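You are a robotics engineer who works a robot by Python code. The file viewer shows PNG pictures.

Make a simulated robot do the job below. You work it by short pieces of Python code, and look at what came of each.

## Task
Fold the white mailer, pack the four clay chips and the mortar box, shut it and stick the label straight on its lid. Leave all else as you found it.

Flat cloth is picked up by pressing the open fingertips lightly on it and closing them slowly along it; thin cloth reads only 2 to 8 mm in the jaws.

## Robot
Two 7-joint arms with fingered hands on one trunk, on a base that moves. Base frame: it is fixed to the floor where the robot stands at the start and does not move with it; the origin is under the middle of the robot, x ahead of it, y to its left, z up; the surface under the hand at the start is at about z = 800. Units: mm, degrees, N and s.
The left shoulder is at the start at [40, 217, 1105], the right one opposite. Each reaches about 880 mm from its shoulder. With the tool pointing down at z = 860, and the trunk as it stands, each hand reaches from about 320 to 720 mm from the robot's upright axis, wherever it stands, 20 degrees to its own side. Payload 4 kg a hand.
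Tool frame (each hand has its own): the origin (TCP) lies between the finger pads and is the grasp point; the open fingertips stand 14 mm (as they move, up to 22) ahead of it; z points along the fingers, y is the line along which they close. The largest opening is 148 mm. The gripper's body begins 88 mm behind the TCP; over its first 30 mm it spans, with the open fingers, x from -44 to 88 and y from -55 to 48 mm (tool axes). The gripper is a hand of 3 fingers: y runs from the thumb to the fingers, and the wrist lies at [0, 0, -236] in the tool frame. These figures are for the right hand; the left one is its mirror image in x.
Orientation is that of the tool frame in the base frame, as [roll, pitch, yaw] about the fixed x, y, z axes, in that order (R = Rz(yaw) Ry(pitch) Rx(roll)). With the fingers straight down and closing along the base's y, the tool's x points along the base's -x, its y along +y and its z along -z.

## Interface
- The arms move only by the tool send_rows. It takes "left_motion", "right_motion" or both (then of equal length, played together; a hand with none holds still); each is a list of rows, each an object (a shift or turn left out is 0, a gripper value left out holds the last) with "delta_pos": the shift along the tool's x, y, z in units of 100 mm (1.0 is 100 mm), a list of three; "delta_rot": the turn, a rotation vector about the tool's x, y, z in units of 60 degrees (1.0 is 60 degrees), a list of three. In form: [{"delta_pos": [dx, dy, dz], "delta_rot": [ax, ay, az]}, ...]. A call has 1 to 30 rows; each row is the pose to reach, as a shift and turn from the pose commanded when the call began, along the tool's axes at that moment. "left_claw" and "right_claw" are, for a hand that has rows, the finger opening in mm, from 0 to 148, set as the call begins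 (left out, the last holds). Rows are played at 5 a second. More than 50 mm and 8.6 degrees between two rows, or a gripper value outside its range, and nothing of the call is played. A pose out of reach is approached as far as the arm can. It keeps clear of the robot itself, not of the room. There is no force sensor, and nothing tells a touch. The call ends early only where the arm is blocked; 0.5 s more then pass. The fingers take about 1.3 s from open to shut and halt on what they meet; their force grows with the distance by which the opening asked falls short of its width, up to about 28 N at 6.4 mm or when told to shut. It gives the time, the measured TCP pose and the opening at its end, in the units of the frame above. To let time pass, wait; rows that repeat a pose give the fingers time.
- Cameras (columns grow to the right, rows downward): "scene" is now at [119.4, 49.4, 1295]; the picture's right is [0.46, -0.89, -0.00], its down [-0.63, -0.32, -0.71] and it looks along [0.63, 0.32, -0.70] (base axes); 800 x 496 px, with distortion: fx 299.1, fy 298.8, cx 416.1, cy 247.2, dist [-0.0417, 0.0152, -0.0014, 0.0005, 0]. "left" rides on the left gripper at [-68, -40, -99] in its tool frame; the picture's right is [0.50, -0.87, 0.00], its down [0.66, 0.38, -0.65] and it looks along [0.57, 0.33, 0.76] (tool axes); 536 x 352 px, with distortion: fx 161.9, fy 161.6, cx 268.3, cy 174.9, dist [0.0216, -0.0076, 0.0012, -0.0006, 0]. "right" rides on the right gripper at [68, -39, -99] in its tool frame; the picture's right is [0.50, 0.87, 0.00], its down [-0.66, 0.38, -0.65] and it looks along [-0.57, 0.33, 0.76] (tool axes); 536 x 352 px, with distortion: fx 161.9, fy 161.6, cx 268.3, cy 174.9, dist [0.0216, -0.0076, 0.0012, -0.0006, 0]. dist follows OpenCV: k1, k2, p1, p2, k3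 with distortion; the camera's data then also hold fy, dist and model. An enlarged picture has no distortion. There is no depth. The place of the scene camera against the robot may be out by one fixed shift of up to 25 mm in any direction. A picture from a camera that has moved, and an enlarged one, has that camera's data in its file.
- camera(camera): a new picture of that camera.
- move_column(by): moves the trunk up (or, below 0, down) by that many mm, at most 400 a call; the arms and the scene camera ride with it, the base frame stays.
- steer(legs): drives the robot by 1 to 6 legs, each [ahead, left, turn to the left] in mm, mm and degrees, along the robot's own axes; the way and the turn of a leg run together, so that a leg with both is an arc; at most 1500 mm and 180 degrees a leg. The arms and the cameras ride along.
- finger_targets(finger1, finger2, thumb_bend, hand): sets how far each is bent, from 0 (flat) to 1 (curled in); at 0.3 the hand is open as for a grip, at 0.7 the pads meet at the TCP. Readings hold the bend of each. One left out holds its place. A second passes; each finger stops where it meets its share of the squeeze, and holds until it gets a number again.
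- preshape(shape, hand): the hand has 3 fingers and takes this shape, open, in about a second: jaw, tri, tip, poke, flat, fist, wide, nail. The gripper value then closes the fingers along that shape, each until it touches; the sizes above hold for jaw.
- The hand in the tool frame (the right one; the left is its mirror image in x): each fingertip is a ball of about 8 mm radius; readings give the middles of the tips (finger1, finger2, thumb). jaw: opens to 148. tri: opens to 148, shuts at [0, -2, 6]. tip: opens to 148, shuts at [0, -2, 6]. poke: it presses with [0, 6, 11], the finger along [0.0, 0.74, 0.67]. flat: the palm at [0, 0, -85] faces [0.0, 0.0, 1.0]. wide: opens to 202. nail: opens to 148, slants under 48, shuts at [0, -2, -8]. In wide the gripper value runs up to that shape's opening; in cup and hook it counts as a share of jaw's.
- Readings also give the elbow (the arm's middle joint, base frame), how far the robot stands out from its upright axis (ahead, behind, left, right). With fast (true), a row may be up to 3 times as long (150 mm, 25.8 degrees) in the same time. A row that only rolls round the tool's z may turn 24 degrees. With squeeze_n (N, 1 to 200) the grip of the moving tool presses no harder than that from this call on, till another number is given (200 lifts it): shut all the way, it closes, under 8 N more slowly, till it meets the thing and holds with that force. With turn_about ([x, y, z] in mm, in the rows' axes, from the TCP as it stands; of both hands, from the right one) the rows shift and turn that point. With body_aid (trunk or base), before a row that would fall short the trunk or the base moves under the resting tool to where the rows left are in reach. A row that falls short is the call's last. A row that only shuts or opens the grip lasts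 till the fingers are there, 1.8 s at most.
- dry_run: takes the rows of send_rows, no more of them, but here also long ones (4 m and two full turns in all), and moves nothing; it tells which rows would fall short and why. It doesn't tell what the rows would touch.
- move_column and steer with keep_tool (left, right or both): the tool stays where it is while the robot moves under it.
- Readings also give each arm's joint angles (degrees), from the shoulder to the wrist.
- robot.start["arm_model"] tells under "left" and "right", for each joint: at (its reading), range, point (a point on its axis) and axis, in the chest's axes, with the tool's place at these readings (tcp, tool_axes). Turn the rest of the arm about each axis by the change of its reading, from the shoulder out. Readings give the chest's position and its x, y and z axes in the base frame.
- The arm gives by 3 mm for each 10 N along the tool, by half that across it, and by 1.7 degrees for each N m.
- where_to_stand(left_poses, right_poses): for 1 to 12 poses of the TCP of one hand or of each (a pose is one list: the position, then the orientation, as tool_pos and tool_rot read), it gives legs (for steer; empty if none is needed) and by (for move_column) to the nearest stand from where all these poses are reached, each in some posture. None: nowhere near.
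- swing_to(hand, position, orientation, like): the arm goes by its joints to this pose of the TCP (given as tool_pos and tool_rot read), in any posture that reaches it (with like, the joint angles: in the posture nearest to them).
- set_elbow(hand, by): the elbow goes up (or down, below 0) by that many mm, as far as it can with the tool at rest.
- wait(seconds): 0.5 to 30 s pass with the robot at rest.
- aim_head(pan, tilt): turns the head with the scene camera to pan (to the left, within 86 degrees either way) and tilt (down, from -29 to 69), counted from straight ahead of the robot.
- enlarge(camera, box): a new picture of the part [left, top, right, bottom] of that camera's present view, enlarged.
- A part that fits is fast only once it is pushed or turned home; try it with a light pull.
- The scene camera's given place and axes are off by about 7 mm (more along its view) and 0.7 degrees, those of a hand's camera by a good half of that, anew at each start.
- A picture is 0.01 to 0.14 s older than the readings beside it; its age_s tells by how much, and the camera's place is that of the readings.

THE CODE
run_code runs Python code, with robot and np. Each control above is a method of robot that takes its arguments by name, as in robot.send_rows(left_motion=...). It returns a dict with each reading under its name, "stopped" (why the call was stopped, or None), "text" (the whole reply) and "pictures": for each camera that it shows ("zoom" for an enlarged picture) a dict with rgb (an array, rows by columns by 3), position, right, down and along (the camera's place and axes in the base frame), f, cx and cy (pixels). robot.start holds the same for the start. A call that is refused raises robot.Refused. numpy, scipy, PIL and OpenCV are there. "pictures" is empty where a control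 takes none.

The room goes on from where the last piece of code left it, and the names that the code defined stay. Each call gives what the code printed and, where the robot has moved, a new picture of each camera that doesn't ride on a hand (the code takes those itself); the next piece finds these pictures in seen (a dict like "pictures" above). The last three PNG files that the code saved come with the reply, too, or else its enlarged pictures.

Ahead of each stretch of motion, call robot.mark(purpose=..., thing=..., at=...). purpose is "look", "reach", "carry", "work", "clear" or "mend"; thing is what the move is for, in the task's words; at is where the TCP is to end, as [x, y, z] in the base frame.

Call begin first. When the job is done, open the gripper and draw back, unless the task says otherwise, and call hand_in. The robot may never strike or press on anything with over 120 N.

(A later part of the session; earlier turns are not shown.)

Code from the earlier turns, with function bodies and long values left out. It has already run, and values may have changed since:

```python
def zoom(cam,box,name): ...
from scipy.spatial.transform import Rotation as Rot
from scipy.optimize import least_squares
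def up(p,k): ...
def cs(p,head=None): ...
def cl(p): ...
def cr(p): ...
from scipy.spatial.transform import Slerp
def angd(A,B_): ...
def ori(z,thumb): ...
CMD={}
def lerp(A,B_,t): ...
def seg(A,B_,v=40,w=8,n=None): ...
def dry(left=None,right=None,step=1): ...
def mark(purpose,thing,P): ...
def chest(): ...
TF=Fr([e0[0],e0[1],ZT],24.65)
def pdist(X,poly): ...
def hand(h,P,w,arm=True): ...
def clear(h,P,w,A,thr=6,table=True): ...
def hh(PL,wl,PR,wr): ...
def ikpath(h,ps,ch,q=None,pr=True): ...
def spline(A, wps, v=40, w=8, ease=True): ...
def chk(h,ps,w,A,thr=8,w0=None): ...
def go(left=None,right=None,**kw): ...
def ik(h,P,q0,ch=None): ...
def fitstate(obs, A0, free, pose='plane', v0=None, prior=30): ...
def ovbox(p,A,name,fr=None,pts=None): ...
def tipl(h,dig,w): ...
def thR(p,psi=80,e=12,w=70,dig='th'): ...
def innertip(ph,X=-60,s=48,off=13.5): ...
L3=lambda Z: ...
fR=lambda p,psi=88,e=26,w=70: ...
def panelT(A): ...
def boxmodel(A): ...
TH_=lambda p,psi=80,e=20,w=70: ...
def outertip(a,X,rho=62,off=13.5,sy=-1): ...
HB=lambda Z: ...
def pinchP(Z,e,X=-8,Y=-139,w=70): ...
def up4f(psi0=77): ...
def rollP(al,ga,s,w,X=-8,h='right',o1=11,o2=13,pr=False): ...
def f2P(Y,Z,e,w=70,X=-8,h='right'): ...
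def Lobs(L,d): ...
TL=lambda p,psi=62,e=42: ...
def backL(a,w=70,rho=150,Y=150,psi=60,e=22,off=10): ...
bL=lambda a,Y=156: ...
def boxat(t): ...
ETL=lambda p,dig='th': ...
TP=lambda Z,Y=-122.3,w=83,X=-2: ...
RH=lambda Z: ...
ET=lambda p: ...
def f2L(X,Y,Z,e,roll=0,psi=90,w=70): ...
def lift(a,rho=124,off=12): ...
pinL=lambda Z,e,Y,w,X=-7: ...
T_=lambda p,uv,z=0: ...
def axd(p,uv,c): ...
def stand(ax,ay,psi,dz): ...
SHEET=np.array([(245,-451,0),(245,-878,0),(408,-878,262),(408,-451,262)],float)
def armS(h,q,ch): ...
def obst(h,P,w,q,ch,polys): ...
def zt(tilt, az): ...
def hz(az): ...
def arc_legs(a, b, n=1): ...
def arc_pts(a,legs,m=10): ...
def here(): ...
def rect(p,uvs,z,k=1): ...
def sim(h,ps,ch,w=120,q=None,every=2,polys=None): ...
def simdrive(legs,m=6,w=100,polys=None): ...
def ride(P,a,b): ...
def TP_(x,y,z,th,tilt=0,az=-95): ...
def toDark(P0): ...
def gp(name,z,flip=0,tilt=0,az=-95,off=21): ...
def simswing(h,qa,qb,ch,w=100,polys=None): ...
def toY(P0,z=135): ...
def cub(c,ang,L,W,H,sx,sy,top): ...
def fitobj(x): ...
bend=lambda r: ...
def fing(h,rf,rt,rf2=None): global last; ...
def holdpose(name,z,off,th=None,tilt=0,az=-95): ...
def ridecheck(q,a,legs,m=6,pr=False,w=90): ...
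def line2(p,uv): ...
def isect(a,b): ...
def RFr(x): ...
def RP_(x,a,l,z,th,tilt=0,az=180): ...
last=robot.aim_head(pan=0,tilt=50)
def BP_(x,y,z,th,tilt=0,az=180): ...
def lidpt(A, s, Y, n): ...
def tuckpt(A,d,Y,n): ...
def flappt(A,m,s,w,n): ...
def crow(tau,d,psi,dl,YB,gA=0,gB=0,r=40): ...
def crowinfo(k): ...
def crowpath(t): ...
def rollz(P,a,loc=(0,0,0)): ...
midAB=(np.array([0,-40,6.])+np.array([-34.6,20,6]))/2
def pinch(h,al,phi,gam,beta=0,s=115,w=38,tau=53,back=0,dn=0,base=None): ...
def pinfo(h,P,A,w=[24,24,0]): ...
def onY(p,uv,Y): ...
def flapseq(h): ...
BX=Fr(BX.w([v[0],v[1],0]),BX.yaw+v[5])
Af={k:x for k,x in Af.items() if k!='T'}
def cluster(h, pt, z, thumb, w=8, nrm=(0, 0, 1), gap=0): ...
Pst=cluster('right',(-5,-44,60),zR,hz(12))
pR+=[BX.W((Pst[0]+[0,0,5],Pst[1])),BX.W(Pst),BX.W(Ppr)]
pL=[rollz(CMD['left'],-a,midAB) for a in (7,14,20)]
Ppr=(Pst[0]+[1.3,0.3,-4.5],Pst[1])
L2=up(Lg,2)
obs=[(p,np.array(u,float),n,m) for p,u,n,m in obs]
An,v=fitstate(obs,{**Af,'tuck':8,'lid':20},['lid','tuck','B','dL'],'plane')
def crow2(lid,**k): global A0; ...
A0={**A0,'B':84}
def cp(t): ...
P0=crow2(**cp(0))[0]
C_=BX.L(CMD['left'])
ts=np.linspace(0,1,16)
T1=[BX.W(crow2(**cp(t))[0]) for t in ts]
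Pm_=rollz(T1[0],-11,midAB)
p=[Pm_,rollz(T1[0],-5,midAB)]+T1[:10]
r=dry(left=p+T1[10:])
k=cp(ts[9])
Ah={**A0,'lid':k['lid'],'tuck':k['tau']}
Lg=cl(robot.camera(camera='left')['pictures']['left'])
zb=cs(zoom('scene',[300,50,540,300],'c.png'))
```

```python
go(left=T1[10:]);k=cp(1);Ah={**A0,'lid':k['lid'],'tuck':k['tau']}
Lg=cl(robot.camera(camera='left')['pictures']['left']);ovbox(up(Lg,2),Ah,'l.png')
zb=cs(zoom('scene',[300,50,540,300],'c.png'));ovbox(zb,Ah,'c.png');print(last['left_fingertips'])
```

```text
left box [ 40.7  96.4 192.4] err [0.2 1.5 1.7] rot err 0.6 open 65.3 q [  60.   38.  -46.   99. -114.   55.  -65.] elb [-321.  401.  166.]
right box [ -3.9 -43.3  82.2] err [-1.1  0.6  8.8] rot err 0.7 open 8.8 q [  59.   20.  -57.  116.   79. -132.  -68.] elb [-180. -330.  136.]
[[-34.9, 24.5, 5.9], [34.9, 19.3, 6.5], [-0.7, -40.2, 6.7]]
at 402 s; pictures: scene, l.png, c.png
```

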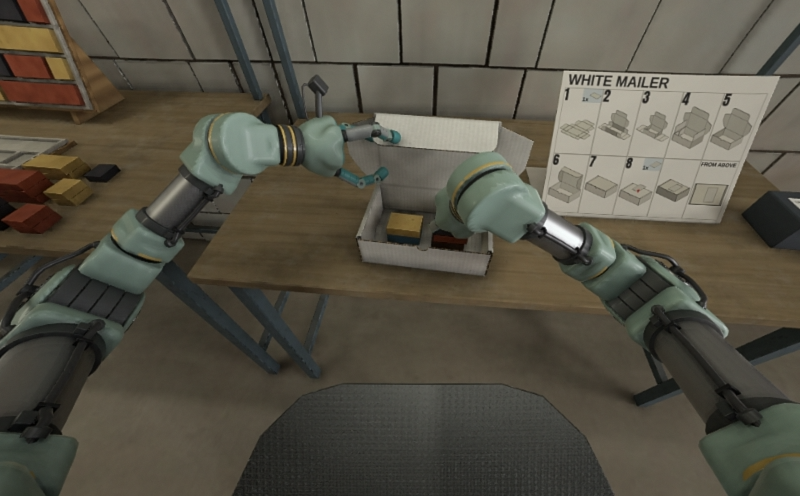

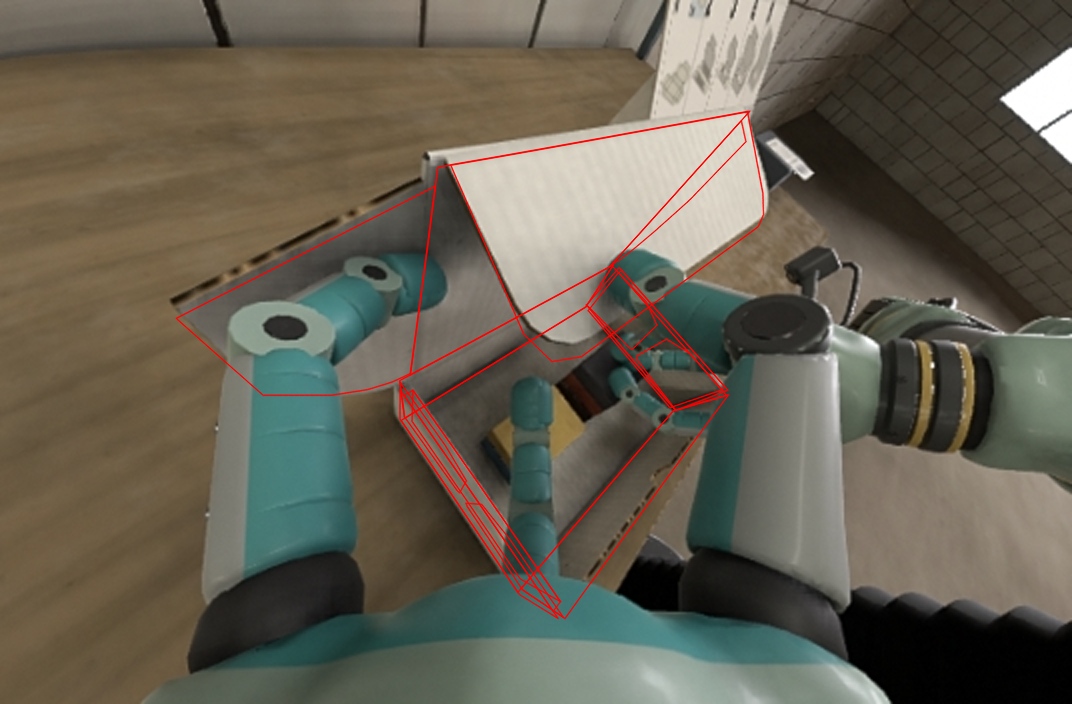

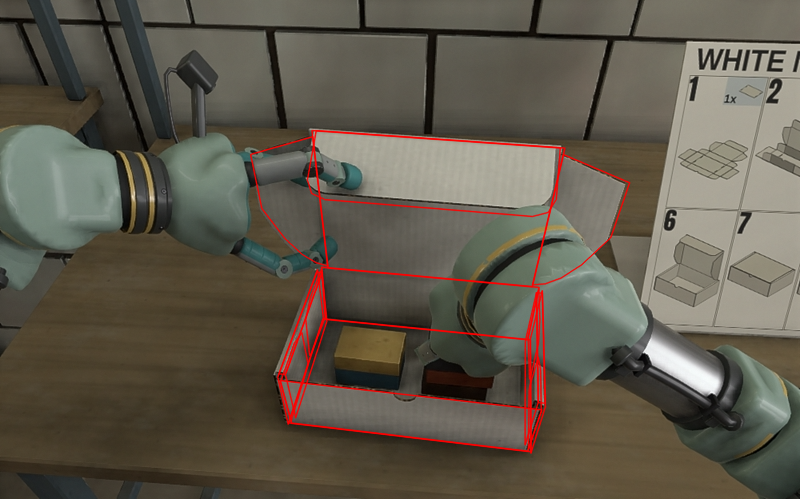

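```python
A1={**A0,'B':86,'lid':8,'tuck':55}
def mirror(P):
    Mx=np.diag([1,-1,1.]);return (Mx@P[0],Mx@P[1]@np.diag([-1,1,1.]))
def vec2P(x,P0): return (P0[0]+x[:3],Rot.from_rotvec(np.radians(x[3:6])).as_matrix()@P0[1])
def inpanel(A,n,X):
    Ti=np.linalg.inv(panelT(A)[n]);q=(Ti@np.r_[X,1])[:3]
    if n=='lid': return q-[154.3,0,.9]
    if n=='tuck': return q-[315,0,.9]
    return np.array([q[0]-154.3,abs(q[1])-115,q[2]-.9])
SH=np.array([-570,250,305.])
def solve_fold(al,Pprev,w,sA=128,wt=1.0,first=False):
    A={**A1,'dL':al};bm=boxmodel(A)
    def f(x):
        P=vec2P(x,Pprev);S_,N_=hand('left',P,w);a=P[0]+P[1]@tipl('left','f2',w);b=P[0]+P[1]@tipl('left','f1',w)
        la=inpanel(A,'lid',a);fb=inpanel(A,'dL',b)
        o=[3*(la[2]-9.4),3*(fb[2]+9.4),0.5*(la[1]-np.interp(al,[0,60,105],[106,102,98])),0.12*(la[0]-sA),0.25*(fb[1]-50),max(0,fb[1]-56),max(0,fb[0]-126),max(0,72-fb[0])]
        near=np.isin(N_,['f2T','f2d','f1T','f1d'])
        for n in ('lid','dL','tuck'):
            d=pdist(S_[:,:3],bm[n])-S_[:,3];lim=np.where(near,0 if n!='tuck' else 7,5 if n!='tuck' else 8);o+=list(np.maximum(0,lim-d))
        wr=P[0]-236*P[1][:,2];o.append(0.3*max(0,np.linalg.norm(wr-SH)-612))
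        return np.r_[o,x[:3]*.02,x[3:]*(.02 if first else .08)]
    s=least_squares(f,np.zeros(6),diff_step=None,x_scale=1,max_nfev=40);P=vec2P(s.x,Pprev)
    a=inpanel(A,'lid',P[0]+P[1]@tipl('left','f2',w));b=inpanel(A,'dL',P[0]+P[1]@tipl('left','f1',w));S_,N_=hand('left',P,w);m=~np.isin(N_,['f2T','f2d','f1T','f1d'])
    info={n:(str(N_[m][(pdist(S_[m,:3],bm[n])-S_[m,3]).argmin()]),round(float((pdist(S_[m,:3],bm[n])-S_[m,3]).min()),1)) for n in ('lid','dL','tuck')}
    return P,(al,round(s.cost,1),'A',a.round().tolist(),'B',b.round().tolist(),'z',P[1][:,2].round(2).tolist(),info)
print(TF.l(BX.w([0,0,0])).round(),BX.l(chest()[0]+chest()[1]@[35,218,0]).round(),BX.l(chest()[0]+chest()[1]@[35,-218,0]).round())
for w in (50,62):
    P=(np.array([95,135,195.]),ori(zt(33,100),hz(-25)));print('w',w)
    for i,al in enumerate((0,20,40,60,80,105)):
        P,inf=solve_fold(al,P,w,first=i==0);print(inf)
```

```text
[ 143. -192.    0.] [-564.  158.  301.] [-502. -273.  302.]
w 50
(0, np.float64(46.8), 'A', [121.0, 121.0, 9.0], 'B', [103.0, 57.0, -10.0], 'z', [0.24, -0.38, -0.89], {'lid': ('f2m', 11.8), 'dL': ('f1m', 0.7), 'tuck': ('f2p', 7.9)})
(20, np.float64(38.8), 'A', [103.0, 117.0, 10.0], 'B', [80.0, 54.0, -10.0], 'z', [0.2, -0.4, -0.9], {'lid': ('f2m', 7.6), 'dL': ('f1m', 0.5), 'tuck': ('f2p', 7.5)})
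(40, np.float64(14.9), 'A', [108.0, 105.0, 10.0], 'B', [71.0, 36.0, -10.0], 'z', [0.22, -0.62, -0.75], {'lid': ('f2m', 7.0), 'dL': ('f1m', 3.0), 'tuck': ('f2p', 7.2)})
(60, np.float64(10.9), 'A', [111.0, 103.0, 10.0], 'B', [71.0, 36.0, -10.0], 'z', [0.43, -0.57, -0.7], {'lid': ('f2m', 7.9), 'dL': ('f1m', 3.7), 'tuck': ('f2p', 7.3)})
(80, np.float64(7.1), 'A', [112.0, 101.0, 10.0], 'B', [72.0, 39.0, -9.0], 'z', [0.6, -0.44, -0.67], {'lid': ('f2m', 7.6), 'dL': ('f1m', 4.3), 'tuck': ('f2p', 7.6)})
(105, np.float64(5.0), 'A', [115.0, 97.0, 9.0], 'B', [72.0, 43.0, -9.0], 'z', [0.77, -0.19, -0.6], {'lid': ('f2m', 7.2), 'dL': ('f1m', 4.9), 'tuck': ('f2p', 7.7)})
w 62
(0, np.float64(25.0), 'A', [117.0, 114.0, 9.0], 'B', [91.0, 58.0, -10.0], 'z', [0.25, -0.45, -0.86], {'lid': ('f2m', 10.4), 'dL': ('f1m', 1.6), 'tuck': ('f2p', 7.9)})
(20, np.float64(17.7), 'A', [107.0, 112.0, 10.0], 'B', [74.0, 56.0, -10.0], 'z', [0.21, -0.48, -0.85], {'lid': ('f2m', 7.1), 'dL': ('f1m', 2.2), 'tuck': ('f2p', 7.6)})
(40, np.float64(15.6), 'A', [105.0, 109.0, 10.0], 'B', [71.0, 56.0, -10.0], 'z', [0.39, -0.41, -0.83], {'lid': ('f2m', 7.2), 'dL': ('f1m', 2.4), 'tuck': ('f2p', 7.2)})
(60, np.float64(14.6), 'A', [120.0, 100.0, 10.0], 'B', [70.0, 37.0, -10.0], 'z', [0.55, -0.56, -0.62], {'lid': ('f2m', 10.3), 'dL': ('f1m', 2.7), 'tuck': ('f2p', 7.2)})
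(80, np.float64(8.0), 'A', [123.0, 98.0, 10.0], 'B', [71.0, 40.0, -10.0], 'z', [0.71, -0.4, -0.57], {'lid': ('f2m', 10.4), 'dL': ('f1m', 3.3), 'tuck': ('f2p', 7.3)})
(105, np.float64(6.0), 'A', [128.0, 96.0, 10.0], 'B', [71.0, 40.0, -9.0], 'z', [0.87, -0.16, -0.46], {'lid': ('f2m', 10.7), 'dL': ('f1m', 4.5), 'tuck': ('f2p', 7.4)})
at 402 s; pictures: none, as the robot has not moved
```

```python
def solve_fold(al,Pprev,w,dA='f2',dB='f1',first=False,zpref=None):
    A={**A1,'dL':al};bm=boxmodel(A);nr=[dA+'T',dA+'d',dB+'T',dB+'d']
    def f(x):
        P=vec2P(x,Pprev);S_,N_=hand('left',P,w);a=P[0]+P[1]@tipl('left',dA,w);b=P[0]+P[1]@tipl('left',dB,w)
        fa=inpanel(A,'dL',a);fb=inpanel(A,'dL',b)
        o=[3*(fa[2]-9.4),3*(fb[2]+9.4),0.8*(fa[1]-np.interp(al,[0,60,110],[7,10,17])),0.25*(fb[1]-52),max(0,fb[1]-56),max(0,fb[0]-122),max(0,76-fb[0]),max(0,fa[0]-138),0.12*(fa[0]-fb[0])*max(0,np.cos(np.radians(al)))]
        near=np.isin(N_,nr)
        for n in ('lid','dL','tuck'):
            d=pdist(S_[:,:3],bm[n])-S_[:,3];lim=np.where(near,{'dL':0,'lid':3,'tuck':7}[n],{'dL':2,'lid':6,'tuck':8}[n]);o+=list(np.maximum(0,lim-d))
        wr=P[0]-236*P[1][:,2];o.append(0.3*max(0,np.linalg.norm(wr-[-564,158,301])-622))
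        return np.r_[o,x[:3]*.03,x[3:]*(.02 if first else .08)]
    s=least_squares(f,np.zeros(6),max_nfev=50);P=vec2P(s.x,Pprev)
    a=inpanel(A,'dL',P[0]+P[1]@tipl('left',dA,w));b=inpanel(A,'dL',P[0]+P[1]@tipl('left',dB,w));S_,N_=hand('left',P,w);m=~np.isin(N_,nr)
    info={n:(str(N_[m][(pdist(S_[m,:3],bm[n])-S_[m,3]).argmin()]),round(float((pdist(S_[m,:3],bm[n])-S_[m,3]).min()),1)) for n in ('lid','dL','tuck')}
    return P,(al,round(float(s.cost),1),'A',a.round().tolist(),'B',b.round().tolist(),'z',P[1][:,2].round(2).tolist(),info)
FP={}
for dA,dB,th in (('f2','f1',-15),('f2','th',60),('th','f2',215),('f1','th',90)):
  for w in (44,):
    P=(np.array([90,145,185.]),ori(zt(25,110),hz(th)));print(dA,dB,'w',w);FP[dA,dB]=[]
    for i,al in enumerate((0,22,44,66,88,110)):
        P,inf=solve_fold(al,P,w,dA,dB,first=i==0);print('  ',inf);FP[dA,dB].append(P)
```

```text
f2 f1 w 44
   (0, 9.8, 'A', [92.0, 10.0, 9.0], 'B', [81.0, 56.0, -10.0], 'z', [0.18, -0.27, -0.95], {'lid': ('f2m', 11.6), 'dL': ('f1m', 0.0), 'tuck': ('f2p', 15.8)})
   (22, 5.0, 'A', [90.0, 9.0, 9.0], 'B', [76.0, 55.0, -10.0], 'z', [0.14, -0.28, -0.95], {'lid': ('f2m', 9.3), 'dL': ('f1m', 0.9), 'tuck': ('f2p', 8.0)})
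   (44, 4.2, 'A', [100.0, 10.0, 9.0], 'B', [76.0, 52.0, -9.0], 'z', [0.24, -0.42, -0.87], {'lid': ('f2m', 8.9), 'dL': ('f1m', 1.6), 'tuck': ('f2p', 7.7)})
   (66, 3.5, 'A', [106.0, 12.0, 9.0], 'B', [76.0, 49.0, -9.0], 'z', [0.48, -0.41, -0.78], {'lid': ('f2m', 10.4), 'dL': ('f1m', 1.7), 'tuck': ('f2p', 7.7)})
   (88, 1.9, 'A', [110.0, 14.0, 9.0], 'B', [76.0, 49.0, -9.0], 'z', [0.65, -0.28, -0.71], {'lid': ('f2m', 10.4), 'dL': ('f1m', 2.5), 'tuck': ('f2p', 7.9)})
   (110, 2.7, 'A', [114.0, 18.0, 9.0], 'B', [75.0, 47.0, -9.0], 'z', [0.79, -0.08, -0.61], {'lid': ('f2m', 10.0), 'dL': ('f2m', 2.3), 'tuck': ('f2p', 7.7)})
f2 th w 44
   (0, 1.8, 'A', [104.0, 7.0, 9.0], 'B', [97.0, 55.0, -10.0], 'z', [0.5, -0.29, -0.82], {'lid': ('f2m', 5.4), 'dL': ('thm', 1.2), 'tuck': ('f2p', 8.0)})
   (22, 2.9, 'A', [102.0, 8.0, 9.0], 'B', [93.0, 56.0, -9.0], 'z', [0.61, -0.14, -0.78], {'lid': ('f2m', 5.6), 'dL': ('thm', 1.5), 'tuck': ('f2p', 8.0)})
   (44, 3.1, 'A', [105.0, 9.0, 9.0], 'B', [91.0, 56.0, -9.0], 'z', [0.69, 0.03, -0.72], {'lid': ('f2m', 5.7), 'dL': ('thm', 1.9), 'tuck': ('f2p', 8.0)})
   (66, 2.5, 'A', [103.0, 11.0, 9.0], 'B', [80.0, 53.0, -9.0], 'z', [0.73, 0.12, -0.68], {'lid': ('f2m', 5.8), 'dL': ('thm', 3.3), 'tuck': ('f2p', 8.0)})
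   (88, 1.6, 'A', [106.0, 14.0, 9.0], 'B', [76.0, 52.0, -9.0], 'z', [0.73, 0.29, -0.62], {'lid': ('f2m', 7.3), 'dL': ('f2m', 2.9), 'tuck': ('f2p', 7.9)})
   (110, 2.8, 'A', [113.0, 18.0, 9.0], 'B', [75.0, 48.0, -9.0], 'z', [0.7, 0.53, -0.47], {'lid': ('f1T', 8.2), 'dL': ('f2m', 2.0), 'tuck': ('f2p', 7.7)})
th f2 w 44
   (0, 9.8, 'A', [92.0, 10.0, 9.0], 'B', [81.0, 56.0, -10.0], 'z', [0.18, -0.27, -0.95], {'lid': ('thm', 11.6), 'dL': ('f2m', 0.0), 'tuck': ('thp', 15.7)})
   (22, 5.0, 'A', [90.0, 9.0, 9.0], 'B', [76.0, 55.0, -10.0], 'z', [0.14, -0.28, -0.95], {'lid': ('thm', 9.3), 'dL': ('f2m', 0.9), 'tuck': ('thp', 8.0)})
   (44, 4.2, 'A', [100.0, 10.0, 9.0], 'B', [76.0, 52.0, -9.0], 'z', [0.24, -0.42, -0.87], {'lid': ('thm', 8.9), 'dL': ('f2m', 1.6), 'tuck': ('thp', 7.7)})
   (66, 3.5, 'A', [106.0, 12.0, 9.0], 'B', [76.0, 49.0, -9.0], 'z', [0.48, -0.41, -0.78], {'lid': ('thm', 10.4), 'dL': ('f2m', 1.7), 'tuck': ('thp', 7.7)})
   (88, 1.9, 'A', [110.0, 14.0, 9.0], 'B', [76.0, 49.0, -9.0], 'z', [0.65, -0.28, -0.71], {'lid': ('thm', 10.4), 'dL': ('f2m', 2.5), 'tuck': ('thp', 7.9)})
   (110, 2.7, 'A', [114.0, 18.0, 9.0], 'B', [75.0, 47.0, -9.0], 'z', [0.79, -0.08, -0.61], {'lid': ('thm', 10.0), 'dL': ('thm', 2.3), 'tuck': ('thp', 7.7)})
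f1 th w 44
   (0, 9.8, 'A', [92.0, 10.0, 9.0], 'B', [81.0, 56.0, -10.0], 'z', [0.18, -0.27, -0.95], {'lid': ('f1m', 11.6), 'dL': ('thm', 0.0), 'tuck': ('f1p', 15.7)})
   (22, 5.0, 'A', [90.0, 9.0, 9.0], 'B', [76.0, 55.0, -10.0], 'z', [0.14, -0.28, -0.95], {'lid': ('f1m', 9.3), 'dL': ('thm', 0.9), 'tuck': ('f1p', 8.0)})
   (44, 4.2, 'A', [100.0, 10.0, 9.0], 'B', [76.0, 52.0, -9.0], 'z', [0.24, -0.42, -0.87], {'lid': ('f1m', 8.9), 'dL': ('thm', 1.6), 'tuck': ('f1p', 7.7)})
   (66, 3.5, 'A', [106.0, 12.0, 9.0], 'B', [76.0, 49.0, -9.0], 'z', [0.48, -0.41, -0.78], {'lid': ('f1m', 10.4), 'dL': ('thm', 1.7), 'tuck': ('f1p', 7.7)})
   (88, 1.9, 'A', [110.0, 14.0, 9.0], 'B', [76.0, 49.0, -9.0], 'z', [0.65, -0.28, -0.71], {'lid': ('f1m', 10.4), 'dL': ('thm', 2.5), 'tuck': ('f1p', 7.9)})
   (110, 2.7, 'A', [114.0, 18.0, 9.0], 'B', [75.0, 47.0, -9.0], 'z', [0.79, -0.08, -0.61], {'lid': ('f1m', 10.0), 'dL': ('f1m', 2.3), 'tuck': ('f1p', 7.7)})
at 402 s; pictures: none, as the robot has not moved
```

```python
def solve_fold(al,Pprev,w,dA='f2',dB='th',first=False,Ab=None):
    A={**(Ab or A1),'dL':al};bm=boxmodel(A);nr=[dA+'T',dA+'d',dB+'T',dB+'d']
    def f(x):
        P=vec2P(x,Pprev);S_,N_=hand('left',P,w);a=P[0]+P[1]@tipl('left',dA,w);b=P[0]+P[1]@tipl('left',dB,w)
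        fa=inpanel(A,'dL',a);fb=inpanel(A,'dL',b)
        o=[3*(fa[2]-9.4),3*(fb[2]+9.4),0.8*(fa[1]-np.interp(al,[0,60,110],[6,11,18])),0.25*(fb[1]-52),max(0,fb[1]-54),max(0,fb[0]-122),max(0,76-fb[0]),max(0,fa[0]-138),0.12*(fa[0]-fb[0])*max(0,np.cos(np.radians(al)))]
        near=np.isin(N_,nr)
        for n in ('lid','dL','tuck'):
            d=pdist(S_[:,:3],bm[n])-S_[:,3];lim=np.where(near,{'dL':0,'lid':3,'tuck':7}[n],{'dL':1.5,'lid':6,'tuck':8}[n]);o+=list(np.maximum(0,lim-d))
        wr=P[0]-236*P[1][:,2];o.append(0.1*(wr[1]-np.interp(al,[0,110],[235,110])))
        return np.r_[o,x[:3]*.03,x[3:]*(.02 if first else .08)]
    s=least_squares(f,np.zeros(6),max_nfev=50);P=vec2P(s.x,Pprev)
    a=inpanel(A,'dL',P[0]+P[1]@tipl('left',dA,w));b=inpanel(A,'dL',P[0]+P[1]@tipl('left',dB,w));S_,N_=hand('left',P,w);m=~np.isin(N_,nr)
    info={n:(str(N_[m][(pdist(S_[m,:3],bm[n])-S_[m,3]).argmin()]),round(float((pdist(S_[m,:3],bm[n])-S_[m,3]).min()),1)) for n in ('lid','dL','tuck')}
    return P,(al,round(float(s.cost),1),'A',a.round().tolist(),'B',b.round().tolist(),'z',P[1][:,2].round(2).tolist(),info)
WF=46;P=FP['f2','th'][0];FL=[]
for i,al in enumerate((0,22,44,66,88,110)):
    P,inf=solve_fold(al,P,WF,first=i==0);print(inf);FL.append(P)
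print([round(angd(a[1],b[1])) for a,b in zip(FL,FL[1:])],hh(FL[-1],WF,mirror(FL[-1]),WF))
for h in ('left','right'):
    ps=[BX.W(P if h=='left' else mirror(P)) for P in FL];print(h,angd(CMD[h][1],ps[0][1]));ikpath(h,seg(CMD[h],ps[0],w=15)+spline(ps[0],ps[1:]),chest())
```

```text
(0, 1.8, 'A', [106.0, 6.0, 10.0], 'B', [95.0, 55.0, -9.0], 'z', [0.51, -0.36, -0.78], {'lid': ('f2m', 5.7), 'dL': ('thm', 1.1), 'tuck': ('f2p', 8.0)})
(22, 4.1, 'A', [104.0, 7.0, 9.0], 'B', [86.0, 54.0, -9.0], 'z', [0.62, -0.28, -0.73], {'lid': ('f2m', 5.8), 'dL': ('thm', 2.3), 'tuck': ('f2p', 8.0)})
(44, 4.1, 'A', [102.0, 10.0, 9.0], 'B', [76.0, 53.0, -9.0], 'z', [0.65, -0.22, -0.73], {'lid': ('f2m', 5.7), 'dL': ('f2m', 2.1), 'tuck': ('f2p', 8.0)})
(66, 5.8, 'A', [111.0, 13.0, 10.0], 'B', [76.0, 48.0, -9.0], 'z', [0.8, -0.13, -0.58], {'lid': ('f2m', 10.4), 'dL': ('f2m', 0.6), 'tuck': ('f2p', 7.7)})
(88, 21.6, 'A', [116.0, 16.0, 10.0], 'B', [76.0, 46.0, -10.0], 'z', [0.85, 0.06, -0.52], {'lid': ('f2m', 12.8), 'dL': ('f2m', -0.7), 'tuck': ('f2p', 7.8)})
(110, 32.6, 'A', [139.0, 22.0, 10.0], 'B', [90.0, 31.0, -9.0], 'z', [0.98, 0.03, -0.22], {'lid': ('f1T', 18.9), 'dL': ('f2m', 1.5), 'tuck': ('f2p', 7.2)})
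[23, 21, 23, 18, 20] ('f1p', 'f1p', 47.0)
left 125.5949858255928
    0 [  58.   37.  -44.  101. -122.   58.  -47.] 0.0 elbow [-324.  394.  161.]
    5 [  62.   30.  -40.   99. -149.   90.   17.] 0.0 elbow [-291.  363.  171.]
    11 [  62.   25.  -36.   98. -164.  109.   68.] 0.0 elbow [-274.  335.  164.]
    17 [  86.   36.  -86.  112. -164.   80.  165.] 0.0 elbow [-281.  390.  285.]
    22 [  78.   37.  -73.  110. -164.   73.  172.] 81.2 elbow [-288.  392.  248.]
right 58.50325764179926
    0 [  59.   23.  -50.  113.   82. -127.  -64.] 0.0 elbow [-183. -350.  140.]
    4 [  61.   32.  -35.  107.   91. -118.  -35.] 0.0 elbow [-189. -408.  168.]
    9 [  59.   28.  -40.  116.   83. -127.   14.] 0.0 elbow [-187. -387.  153.]
    13 [  53.   18.  -42.  121.   62. -139.   44.] 0.0 elbow [-196. -324.  107.]
    16 [  52.   18.  -53.  121.   38. -131.   55.] 0.0 elbow [-200. -319.  100.]
    17 [  53.   20.  -58.  121.   28. -124.   58.] 0.0 elbow [-199. -331.  105.]
at 402 s; pictures: none, as the robot has not moved
```

```python
for key in (('f2','f1'),('th','f2'),('f1','th')):
    FL=FP[key];print(key,[round(angd(a[1],b[1])) for a,b in zip(FL,FL[1:])],hh(FL[-1],44,mirror(FL[-1]),44))
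    for h in ('left','right'):
        ps=[BX.W(P if h=='left' else mirror(P)) for P in FL];q=ikpath(h,seg(CMD[h],ps[0],w=10),chest(),pr=False);q2=ikpath(h,spline(ps[0],ps[1:]),chest(),q=q,pr=False)
        print('  ',h,round(angd(CMD[h][1],ps[0][1])),q.round(),round(ik(h,ps[0],q)[1],1),q2.round(),round(ik(h,ps[-1],q2)[1],1))
```

```text
('f2', 'f1') [22, 22, 22, 21, 20] ('f2p', 'f2p', 152.9)
   left 82 [  92.   14.  -71.   42. -127.  109.  -37.] 0.0 [  84.   34.  -79.  110. -164.   87.  124.] 0.0
   right 28 [  77.   23.  -42.   70.  115. -134. -109.] 0.0 [  62.   26.  -49.  119.   72. -132.   10.] 0.0
('th', 'f2') [22, 22, 22, 21, 20] ('thp', 'thp', 152.9)
   left 72 [  96.   15.  -84.   42. -112.  102. -154.] 0.0 [  84.   34.  -80.  110. -164.   87.    4.] 0.0
   right 128 [  74.   21.  -40.   90.  133. -164. -172.] 93.0 [  45.    2.  -18.  119.   56. -146. -138.] 0.0
('f1', 'th') [22, 22, 22, 21, 20] ('cam', 'cam', 48.1)
   left 174 [ 125.   18. -147.   96. -109.   19. -172.] 111.1 [ 105.   33. -108.  110. -154.   68.  -91.] 0.0
   right 116 [  81.   25.  -50.   70.  116. -126.    8.] 0.0 [  68.   30.  -58.  119.   73. -126.  134.] 0.0
at 402 s; pictures: none, as the robot has not moved
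```

```python
WF=44;FL=FP['f2','f1'];midF=(tipl('left','f1',WF)+tipl('left','f2',WF))/2
for a in (28,-28):
    Pq=rollz(FL[0],a,midF);print(a,[inpanel(A1,'dL',Pq[0]+Pq[1]@tipl('left',d,WF)).round() for d in ('f2','f1','th')],clear('left',Pq,WF,A1,14))
```

```text
28 [array([89., 16., 20.]), array([ 85.,  50., -20.]), array([ 99.,   1., -29.])] {'dL': ('f2T', 10.4)}
-28 [array([94.,  8., -3.]), array([80., 58.,  2.]), array([ 90.,  39., -45.])] {'lid': ('f2m', -6.0), 'tuck': ('f2p', 2.4), 'dL': ('f2d', -9.2)}
at 402 s; pictures: none, as the robot has not moved
```

```python
Pq=rollz(FL[0],28,midF);Ppre=(Pq[0]+[-5,62,78],Pq[1])
ex=[];exA=[]
for i,t in enumerate(np.linspace(1,0.28,9)[1:]):
    k=cp(t);k['lid']=8;k['YB']=k['YB']+ (i+1)*4.5;P=crow2(**k,gA=2+i*0.8)[0];ex.append(P);exA.append({**A1,'B':84,'tuck':max(55,k['tau'])})
E1=(ex[-1][0]+[-4,42,22],ex[-1][1]);E2=(np.array([45,215,262.]),lerp(E1,Ppre,.35)[1])
pL=[BX.W(P) for P in ex]+spline(BX.W(ex[-1]),[BX.W(E1),BX.W(E2),BX.W(Ppre)],v=30)
print(len(pL),Ppre[0].round())
for i,P in enumerate(pL): print(i,BX.L(P)[0].round(),clear('left',BX.L(P),64 if i<8 else 64,exA[i] if i<8 else A1,10))
Pr_=mirror(Ppre);C_=BX.L(CMD['right'])
pR=[CMD['right']]*5+spline(CMD['right'],[BX.W((C_[0]+[-14,-4,36],C_[1])),BX.W((np.array([-50,-120,165.]),lerp(C_,Pr_,.3)[1])),BX.W((np.array([10,-215,255.]),lerp(C_,Pr_,.8)[1])),BX.W(Pr_)],v=32)
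chk('right',pR,8,A1,thr=25);print(len(pR));sim('right',pR,chest(),w=44,every=0,polys={'sheet':SHEET});dry(left=pL,right=pR)
dn=spline(BX.W(Ppre),[BX.W((Pq[0]+[-1,22,38],Pq[1])),BX.W(Pq)],v=20);chk('left',dn,WF,A1,thr=14)
```

```text
18 [ 84. 201. 249.]
0 [ 38.  99. 198.] {'lid': ('f1T', 3.4), 'tuck': ('thT', 0.4), 'dL': ('f1T', 2.6)}
1 [ 37. 103. 205.] {'lid': ('f1T', 6.0), 'tuck': ('thT', 0.4), 'dL': ('f1T', 3.4)}
2 [ 36. 107. 212.] {'lid': ('f1T', 8.9), 'tuck': ('thT', 0.4), 'dL': ('f1m', 4.1)}
3 [ 36. 110. 218.] {'tuck': ('thT', 0.4), 'dL': ('f1m', 4.9)}
4 [ 36. 112. 224.] {'tuck': ('thT', 0.4), 'dL': ('f1T', 5.8)}
5 [ 37. 115. 230.] {'tuck': ('thT', 0.4), 'dL': ('f1T', 6.6)}
6 [ 38. 119. 236.] {'tuck': ('thT', 4.5), 'dL': ('f1T', 7.4)}
7 [ 41. 122. 241.] {'dL': ('f1T', 8.1)}
8 [ 38. 144. 256.] {}
9 [ 38. 169. 263.] {}
10 [ 41. 192. 263.] {}
11 [ 44. 210. 262.] {}
12 [ 45. 215. 262.] {}
13 [ 48. 214. 261.] {}
14 [ 53. 213. 258.] {}
15 [ 60. 210. 256.] {}
16 [ 71. 206. 253.] {}
17 [ 84. 201. 249.] {}
right 17 rows {'sR': ('f1p', 21.4, 0), 'iR': ('f1p', 21.4, 0)}
17
right 17 maxerr 0.0 {'sheet': ('f1T', 137, 16)}
every row is in reach
left fingertips at the last pose, as now bent (base frame): [[309.0, 636.0, 1032.0], [278.0, 573.0, 1036.0], [345.0, 577.0, 1054.0]]
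right fingertips at the last pose, as now bent (base frame): [[464.0, 213.0, 1040.0], [443.0, 221.0, 1041.0], [460.0, 233.0, 1046.0]]
left 6 rows {'dL': ('f2T', 8.6, 2)}
at 402 s; pictures: scene
```

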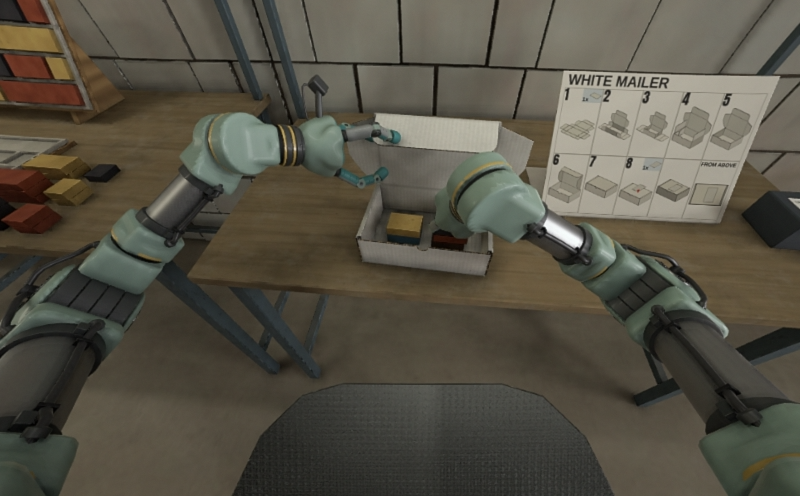

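```python
C1=(C_[0]+[-1,0,13],C_[1])
pR=[CMD['right']]*5+[BX.W(C1)]+spline(BX.W(C1),[BX.W((C_[0]+[-14,-4,40],C_[1])),BX.W((np.array([-50,-120,165.]),lerp(C_,Pr_,.3)[1])),BX.W((np.array([10,-215,255.]),lerp(C_,Pr_,.8)[1])),BX.W(Pr_)],v=32)
mark('reach','dust flaps of the mailer',BX.W(Ppre));go(left=pL,right=pR)
Lg=cl(robot.camera(camera='left')['pictures']['left']);ovbox(up(Lg,2),A1,'l.png')
Rg=cr(robot.camera(camera='right')['pictures']['right']);ovbox(up(Rg,2),A1,'r.png')
zb=cs(zoom('scene',[300,50,540,300],'c.png'));ovbox(zb,A1,'c.png')
```

```text
left box [ 86.  200.4 248.4] err [ 2.3 -0.5 -0.6] rot err 0.4 open 62.5 q [ 104.   16.  -82.   33. -117.  116.  -76.] elb [-230.  276.  395.]
right box [  82.  -200.7  248.9] err [-1.7  0.2 -0.1] rot err 0.3 open 8.2 q [  89.   30.  -48.   70.  132. -141. -131.] elb [-156. -392.  311.]
at 407 s; pictures: scene, l.png, r.png, c.png
```

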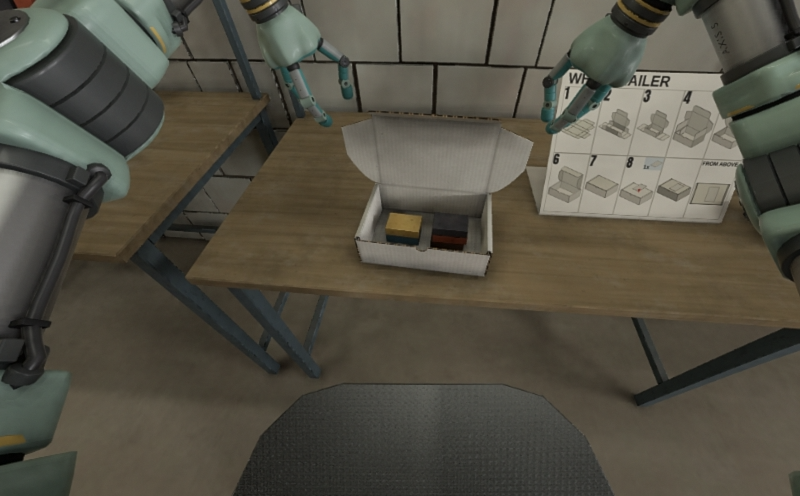

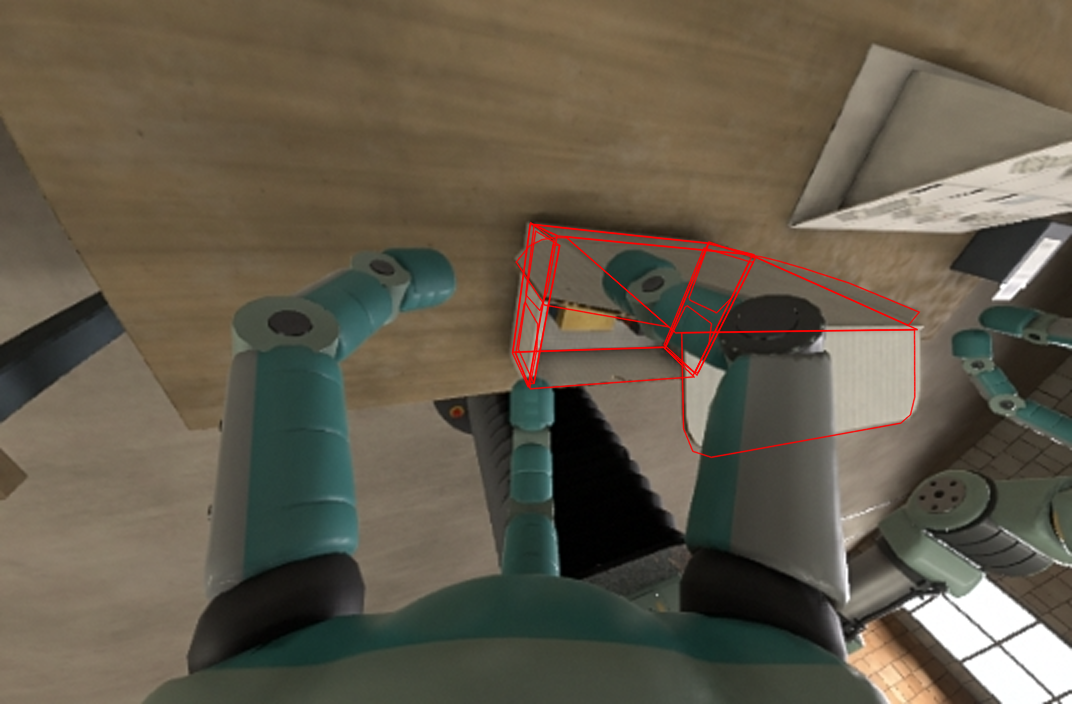

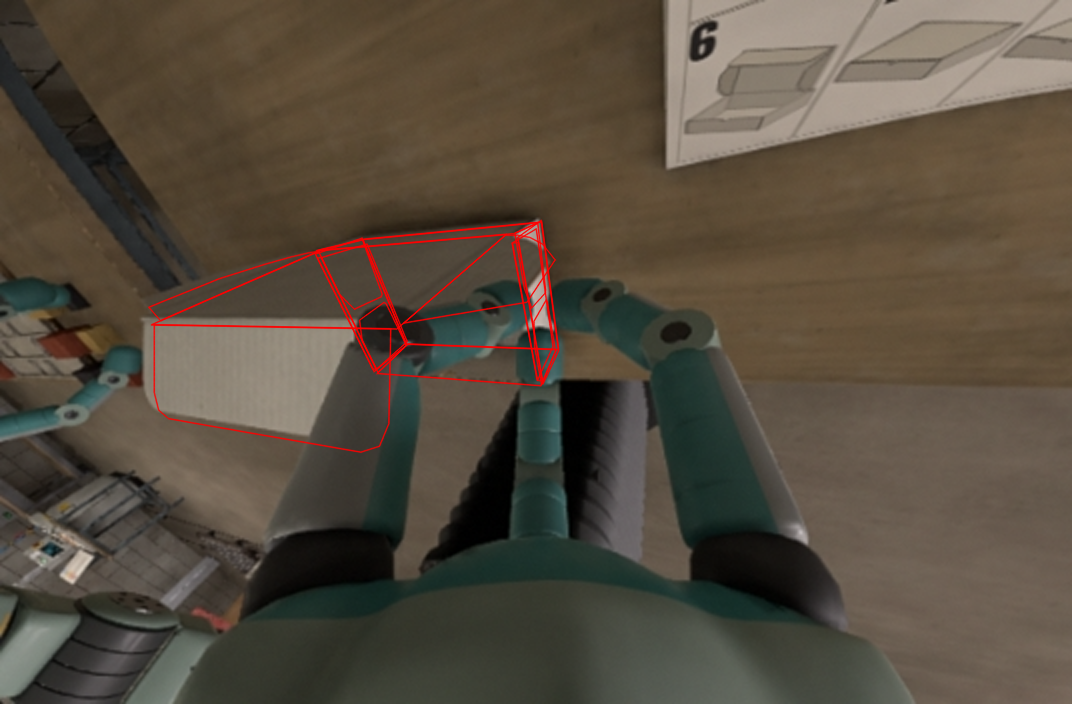

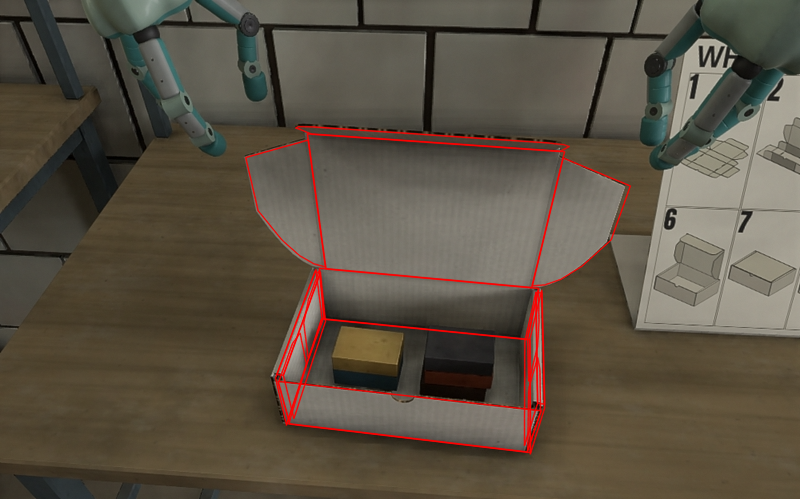

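```python
A1={**A1,'tuck':53}
dR=np.array([3.,0,0]);dLh=np.array([0.,0,0])
def HP(h,P): return BX.W((P[0]+dLh,P[1])) if h=='left' else BX.W((mirror(P)[0]+dR,mirror(P)[1]))
pp={h:spline(CMD[h],[HP(h,(Pq[0]+[-1,24,38],Pq[1])),HP(h,Pq)],v=18) for h in ('left','right')}
r=dry(**pp);assert 'every row is in reach' in r['text']
mark('reach','dust flaps of the mailer',pp['left'][-1]);go(**pp,lc=WF,rc=WF)
Lg=cl(robot.camera(camera='left')['pictures']['left']);ovbox(up(Lg,2),A1,'l.png')
Rg=cr(robot.camera(camera='right')['pictures']['right']);ovbox(up(Rg,2),A1,'r.png');print(last['left_fingertips'],last['right_fingertips'])
```

```text
every row is in reach
left fingertips at the last pose, as now bent (base frame): [[339.0, 578.0, 955.0], [306.0, 517.0, 958.0], [372.0, 520.0, 976.0]]
right fingertips at the last pose, as now bent (base frame): [[450.0, 274.0, 962.0], [429.0, 280.0, 962.0], [445.0, 293.0, 968.0]]
left box [ 89.7 140.5 171.4] err [1.  1.6 0.4] rot err 0.4 open 43.1 q [  95.   17.  -79.   48. -118.  105.  -59.] elb [-218.  283.  339.]
right box [  90.7 -138.4  170. ] err [-1.   0.5 -1. ] rot err 0.3 open 43.3 q [  79.   24.  -45.   73.  117. -133. -134.] elb [-145. -350.  256.]
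[[-26.7, 14.3, 5.7], [25.5, 15.1, 5.9], [-0.4, -29.9, 5.6]] [[26.1, 16.0, 6.2], [-26.2, 15.1, 6.0], [0.4, -30.0, 6.1]]
at 410 s; pictures: scene, l.png, r.png
```

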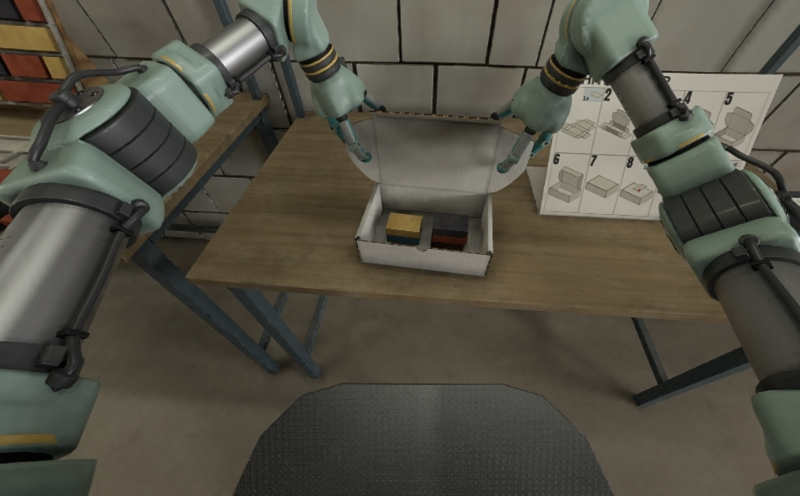

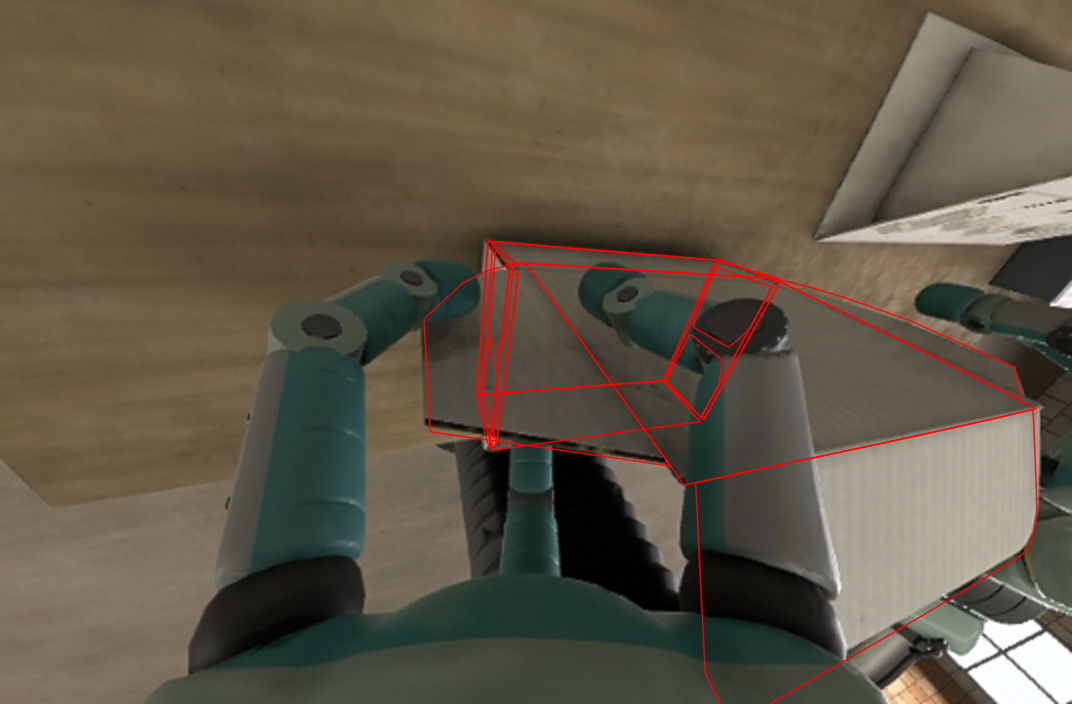

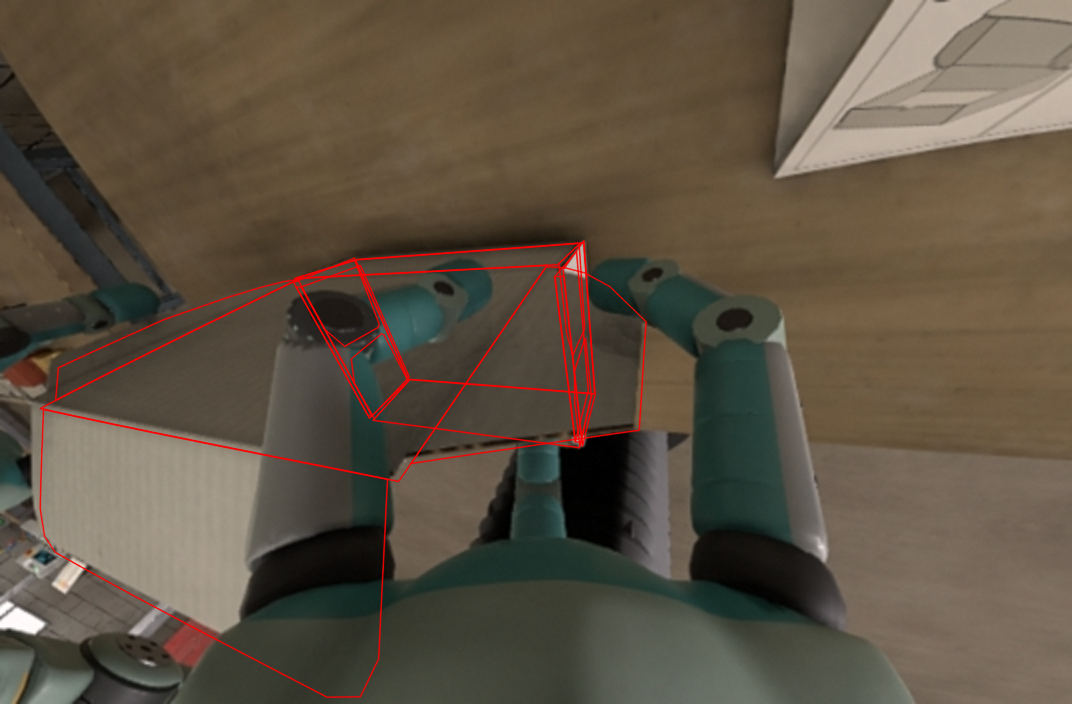

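```python
dLh=np.array([0.7,-0.7,0]);dR=np.array([2.5,0,0])
als=[0,22,44,66,88,110]
def wdir(al): A={**A1,'dL':al};return flappt(A,'L',90,1,0)-flappt(A,'L',90,0,0)
FLs=[(P[0]-2.5*wdir(al),P[1]) for P,al in zip(FL,als)]
from scipy.interpolate import CubicSpline
cs_p=CubicSpline(als,[P[0] for P in FLs]);sl_r=Slerp(als,Rot.from_matrix([P[1] for P in FLs]))
def foldP(al): return (cs_p(al),sl_r(al).as_matrix())
rows=[rollz(foldP(0),a,midF) for a in (18,8)]+[foldP(a) for a in np.linspace(0,110,16)]
pp={h:[HP(h,P) for P in rows] for h in ('left','right')}
r=dry(**pp);assert 'every row is in reach' in r['text']
mark('work','fold the dust flaps',pp['left'][-1]);go(left=pp['left'][:10],right=pp['right'][:10])
Ah={**A1,'dL':44,'dR':44}
Lg=cl(robot.camera(camera='left')['pictures']['left']);ovbox(up(Lg,2),Ah,'l.png')
Rg=cr(robot.camera(camera='right')['pictures']['right']);ovbox(up(Rg,2),Ah,'r.png');print(last['left_fingertips'],last['right_fingertips'])
zb=cs(zoom('scene',[300,50,540,300],'c.png'));ovbox(zb,Ah,'c.png')
```

```text
every row is in reach
left fingertips at the last pose, as now bent (base frame): [[300.0, 492.0, 944.0], [332.0, 496.0, 985.0], [307.0, 538.0, 967.0]]
right fingertips at the last pose, as now bent (base frame): [[381.0, 290.0, 945.0], [407.0, 308.0, 986.0], [416.0, 260.0, 968.0]]
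left box [ 69.7 143.  165.9] err [-0.6  1.5 -1.5] rot err 0.5 open 42.5 q [  82.   28.  -59.   71. -125.  100.   27.] elb [-251.  348.  268.]
right box [  71.7 -140.8  168.1] err [-0.3  1.4  0.7] rot err 0.2 open 44.6 q [  73.   36.  -48.   91.  109. -109.  -65.] elb [-174. -424.  228.]
[[-24.6, 15.6, 6.2], [25.5, 15.1, 5.9], [-0.4, -29.9, 5.6]] [[26.4, 16.8, 6.5], [-26.4, 14.5, 6.3], [0.4, -30.0, 6.1]]
at 413 s; pictures: scene, l.png, r.png, c.png
```

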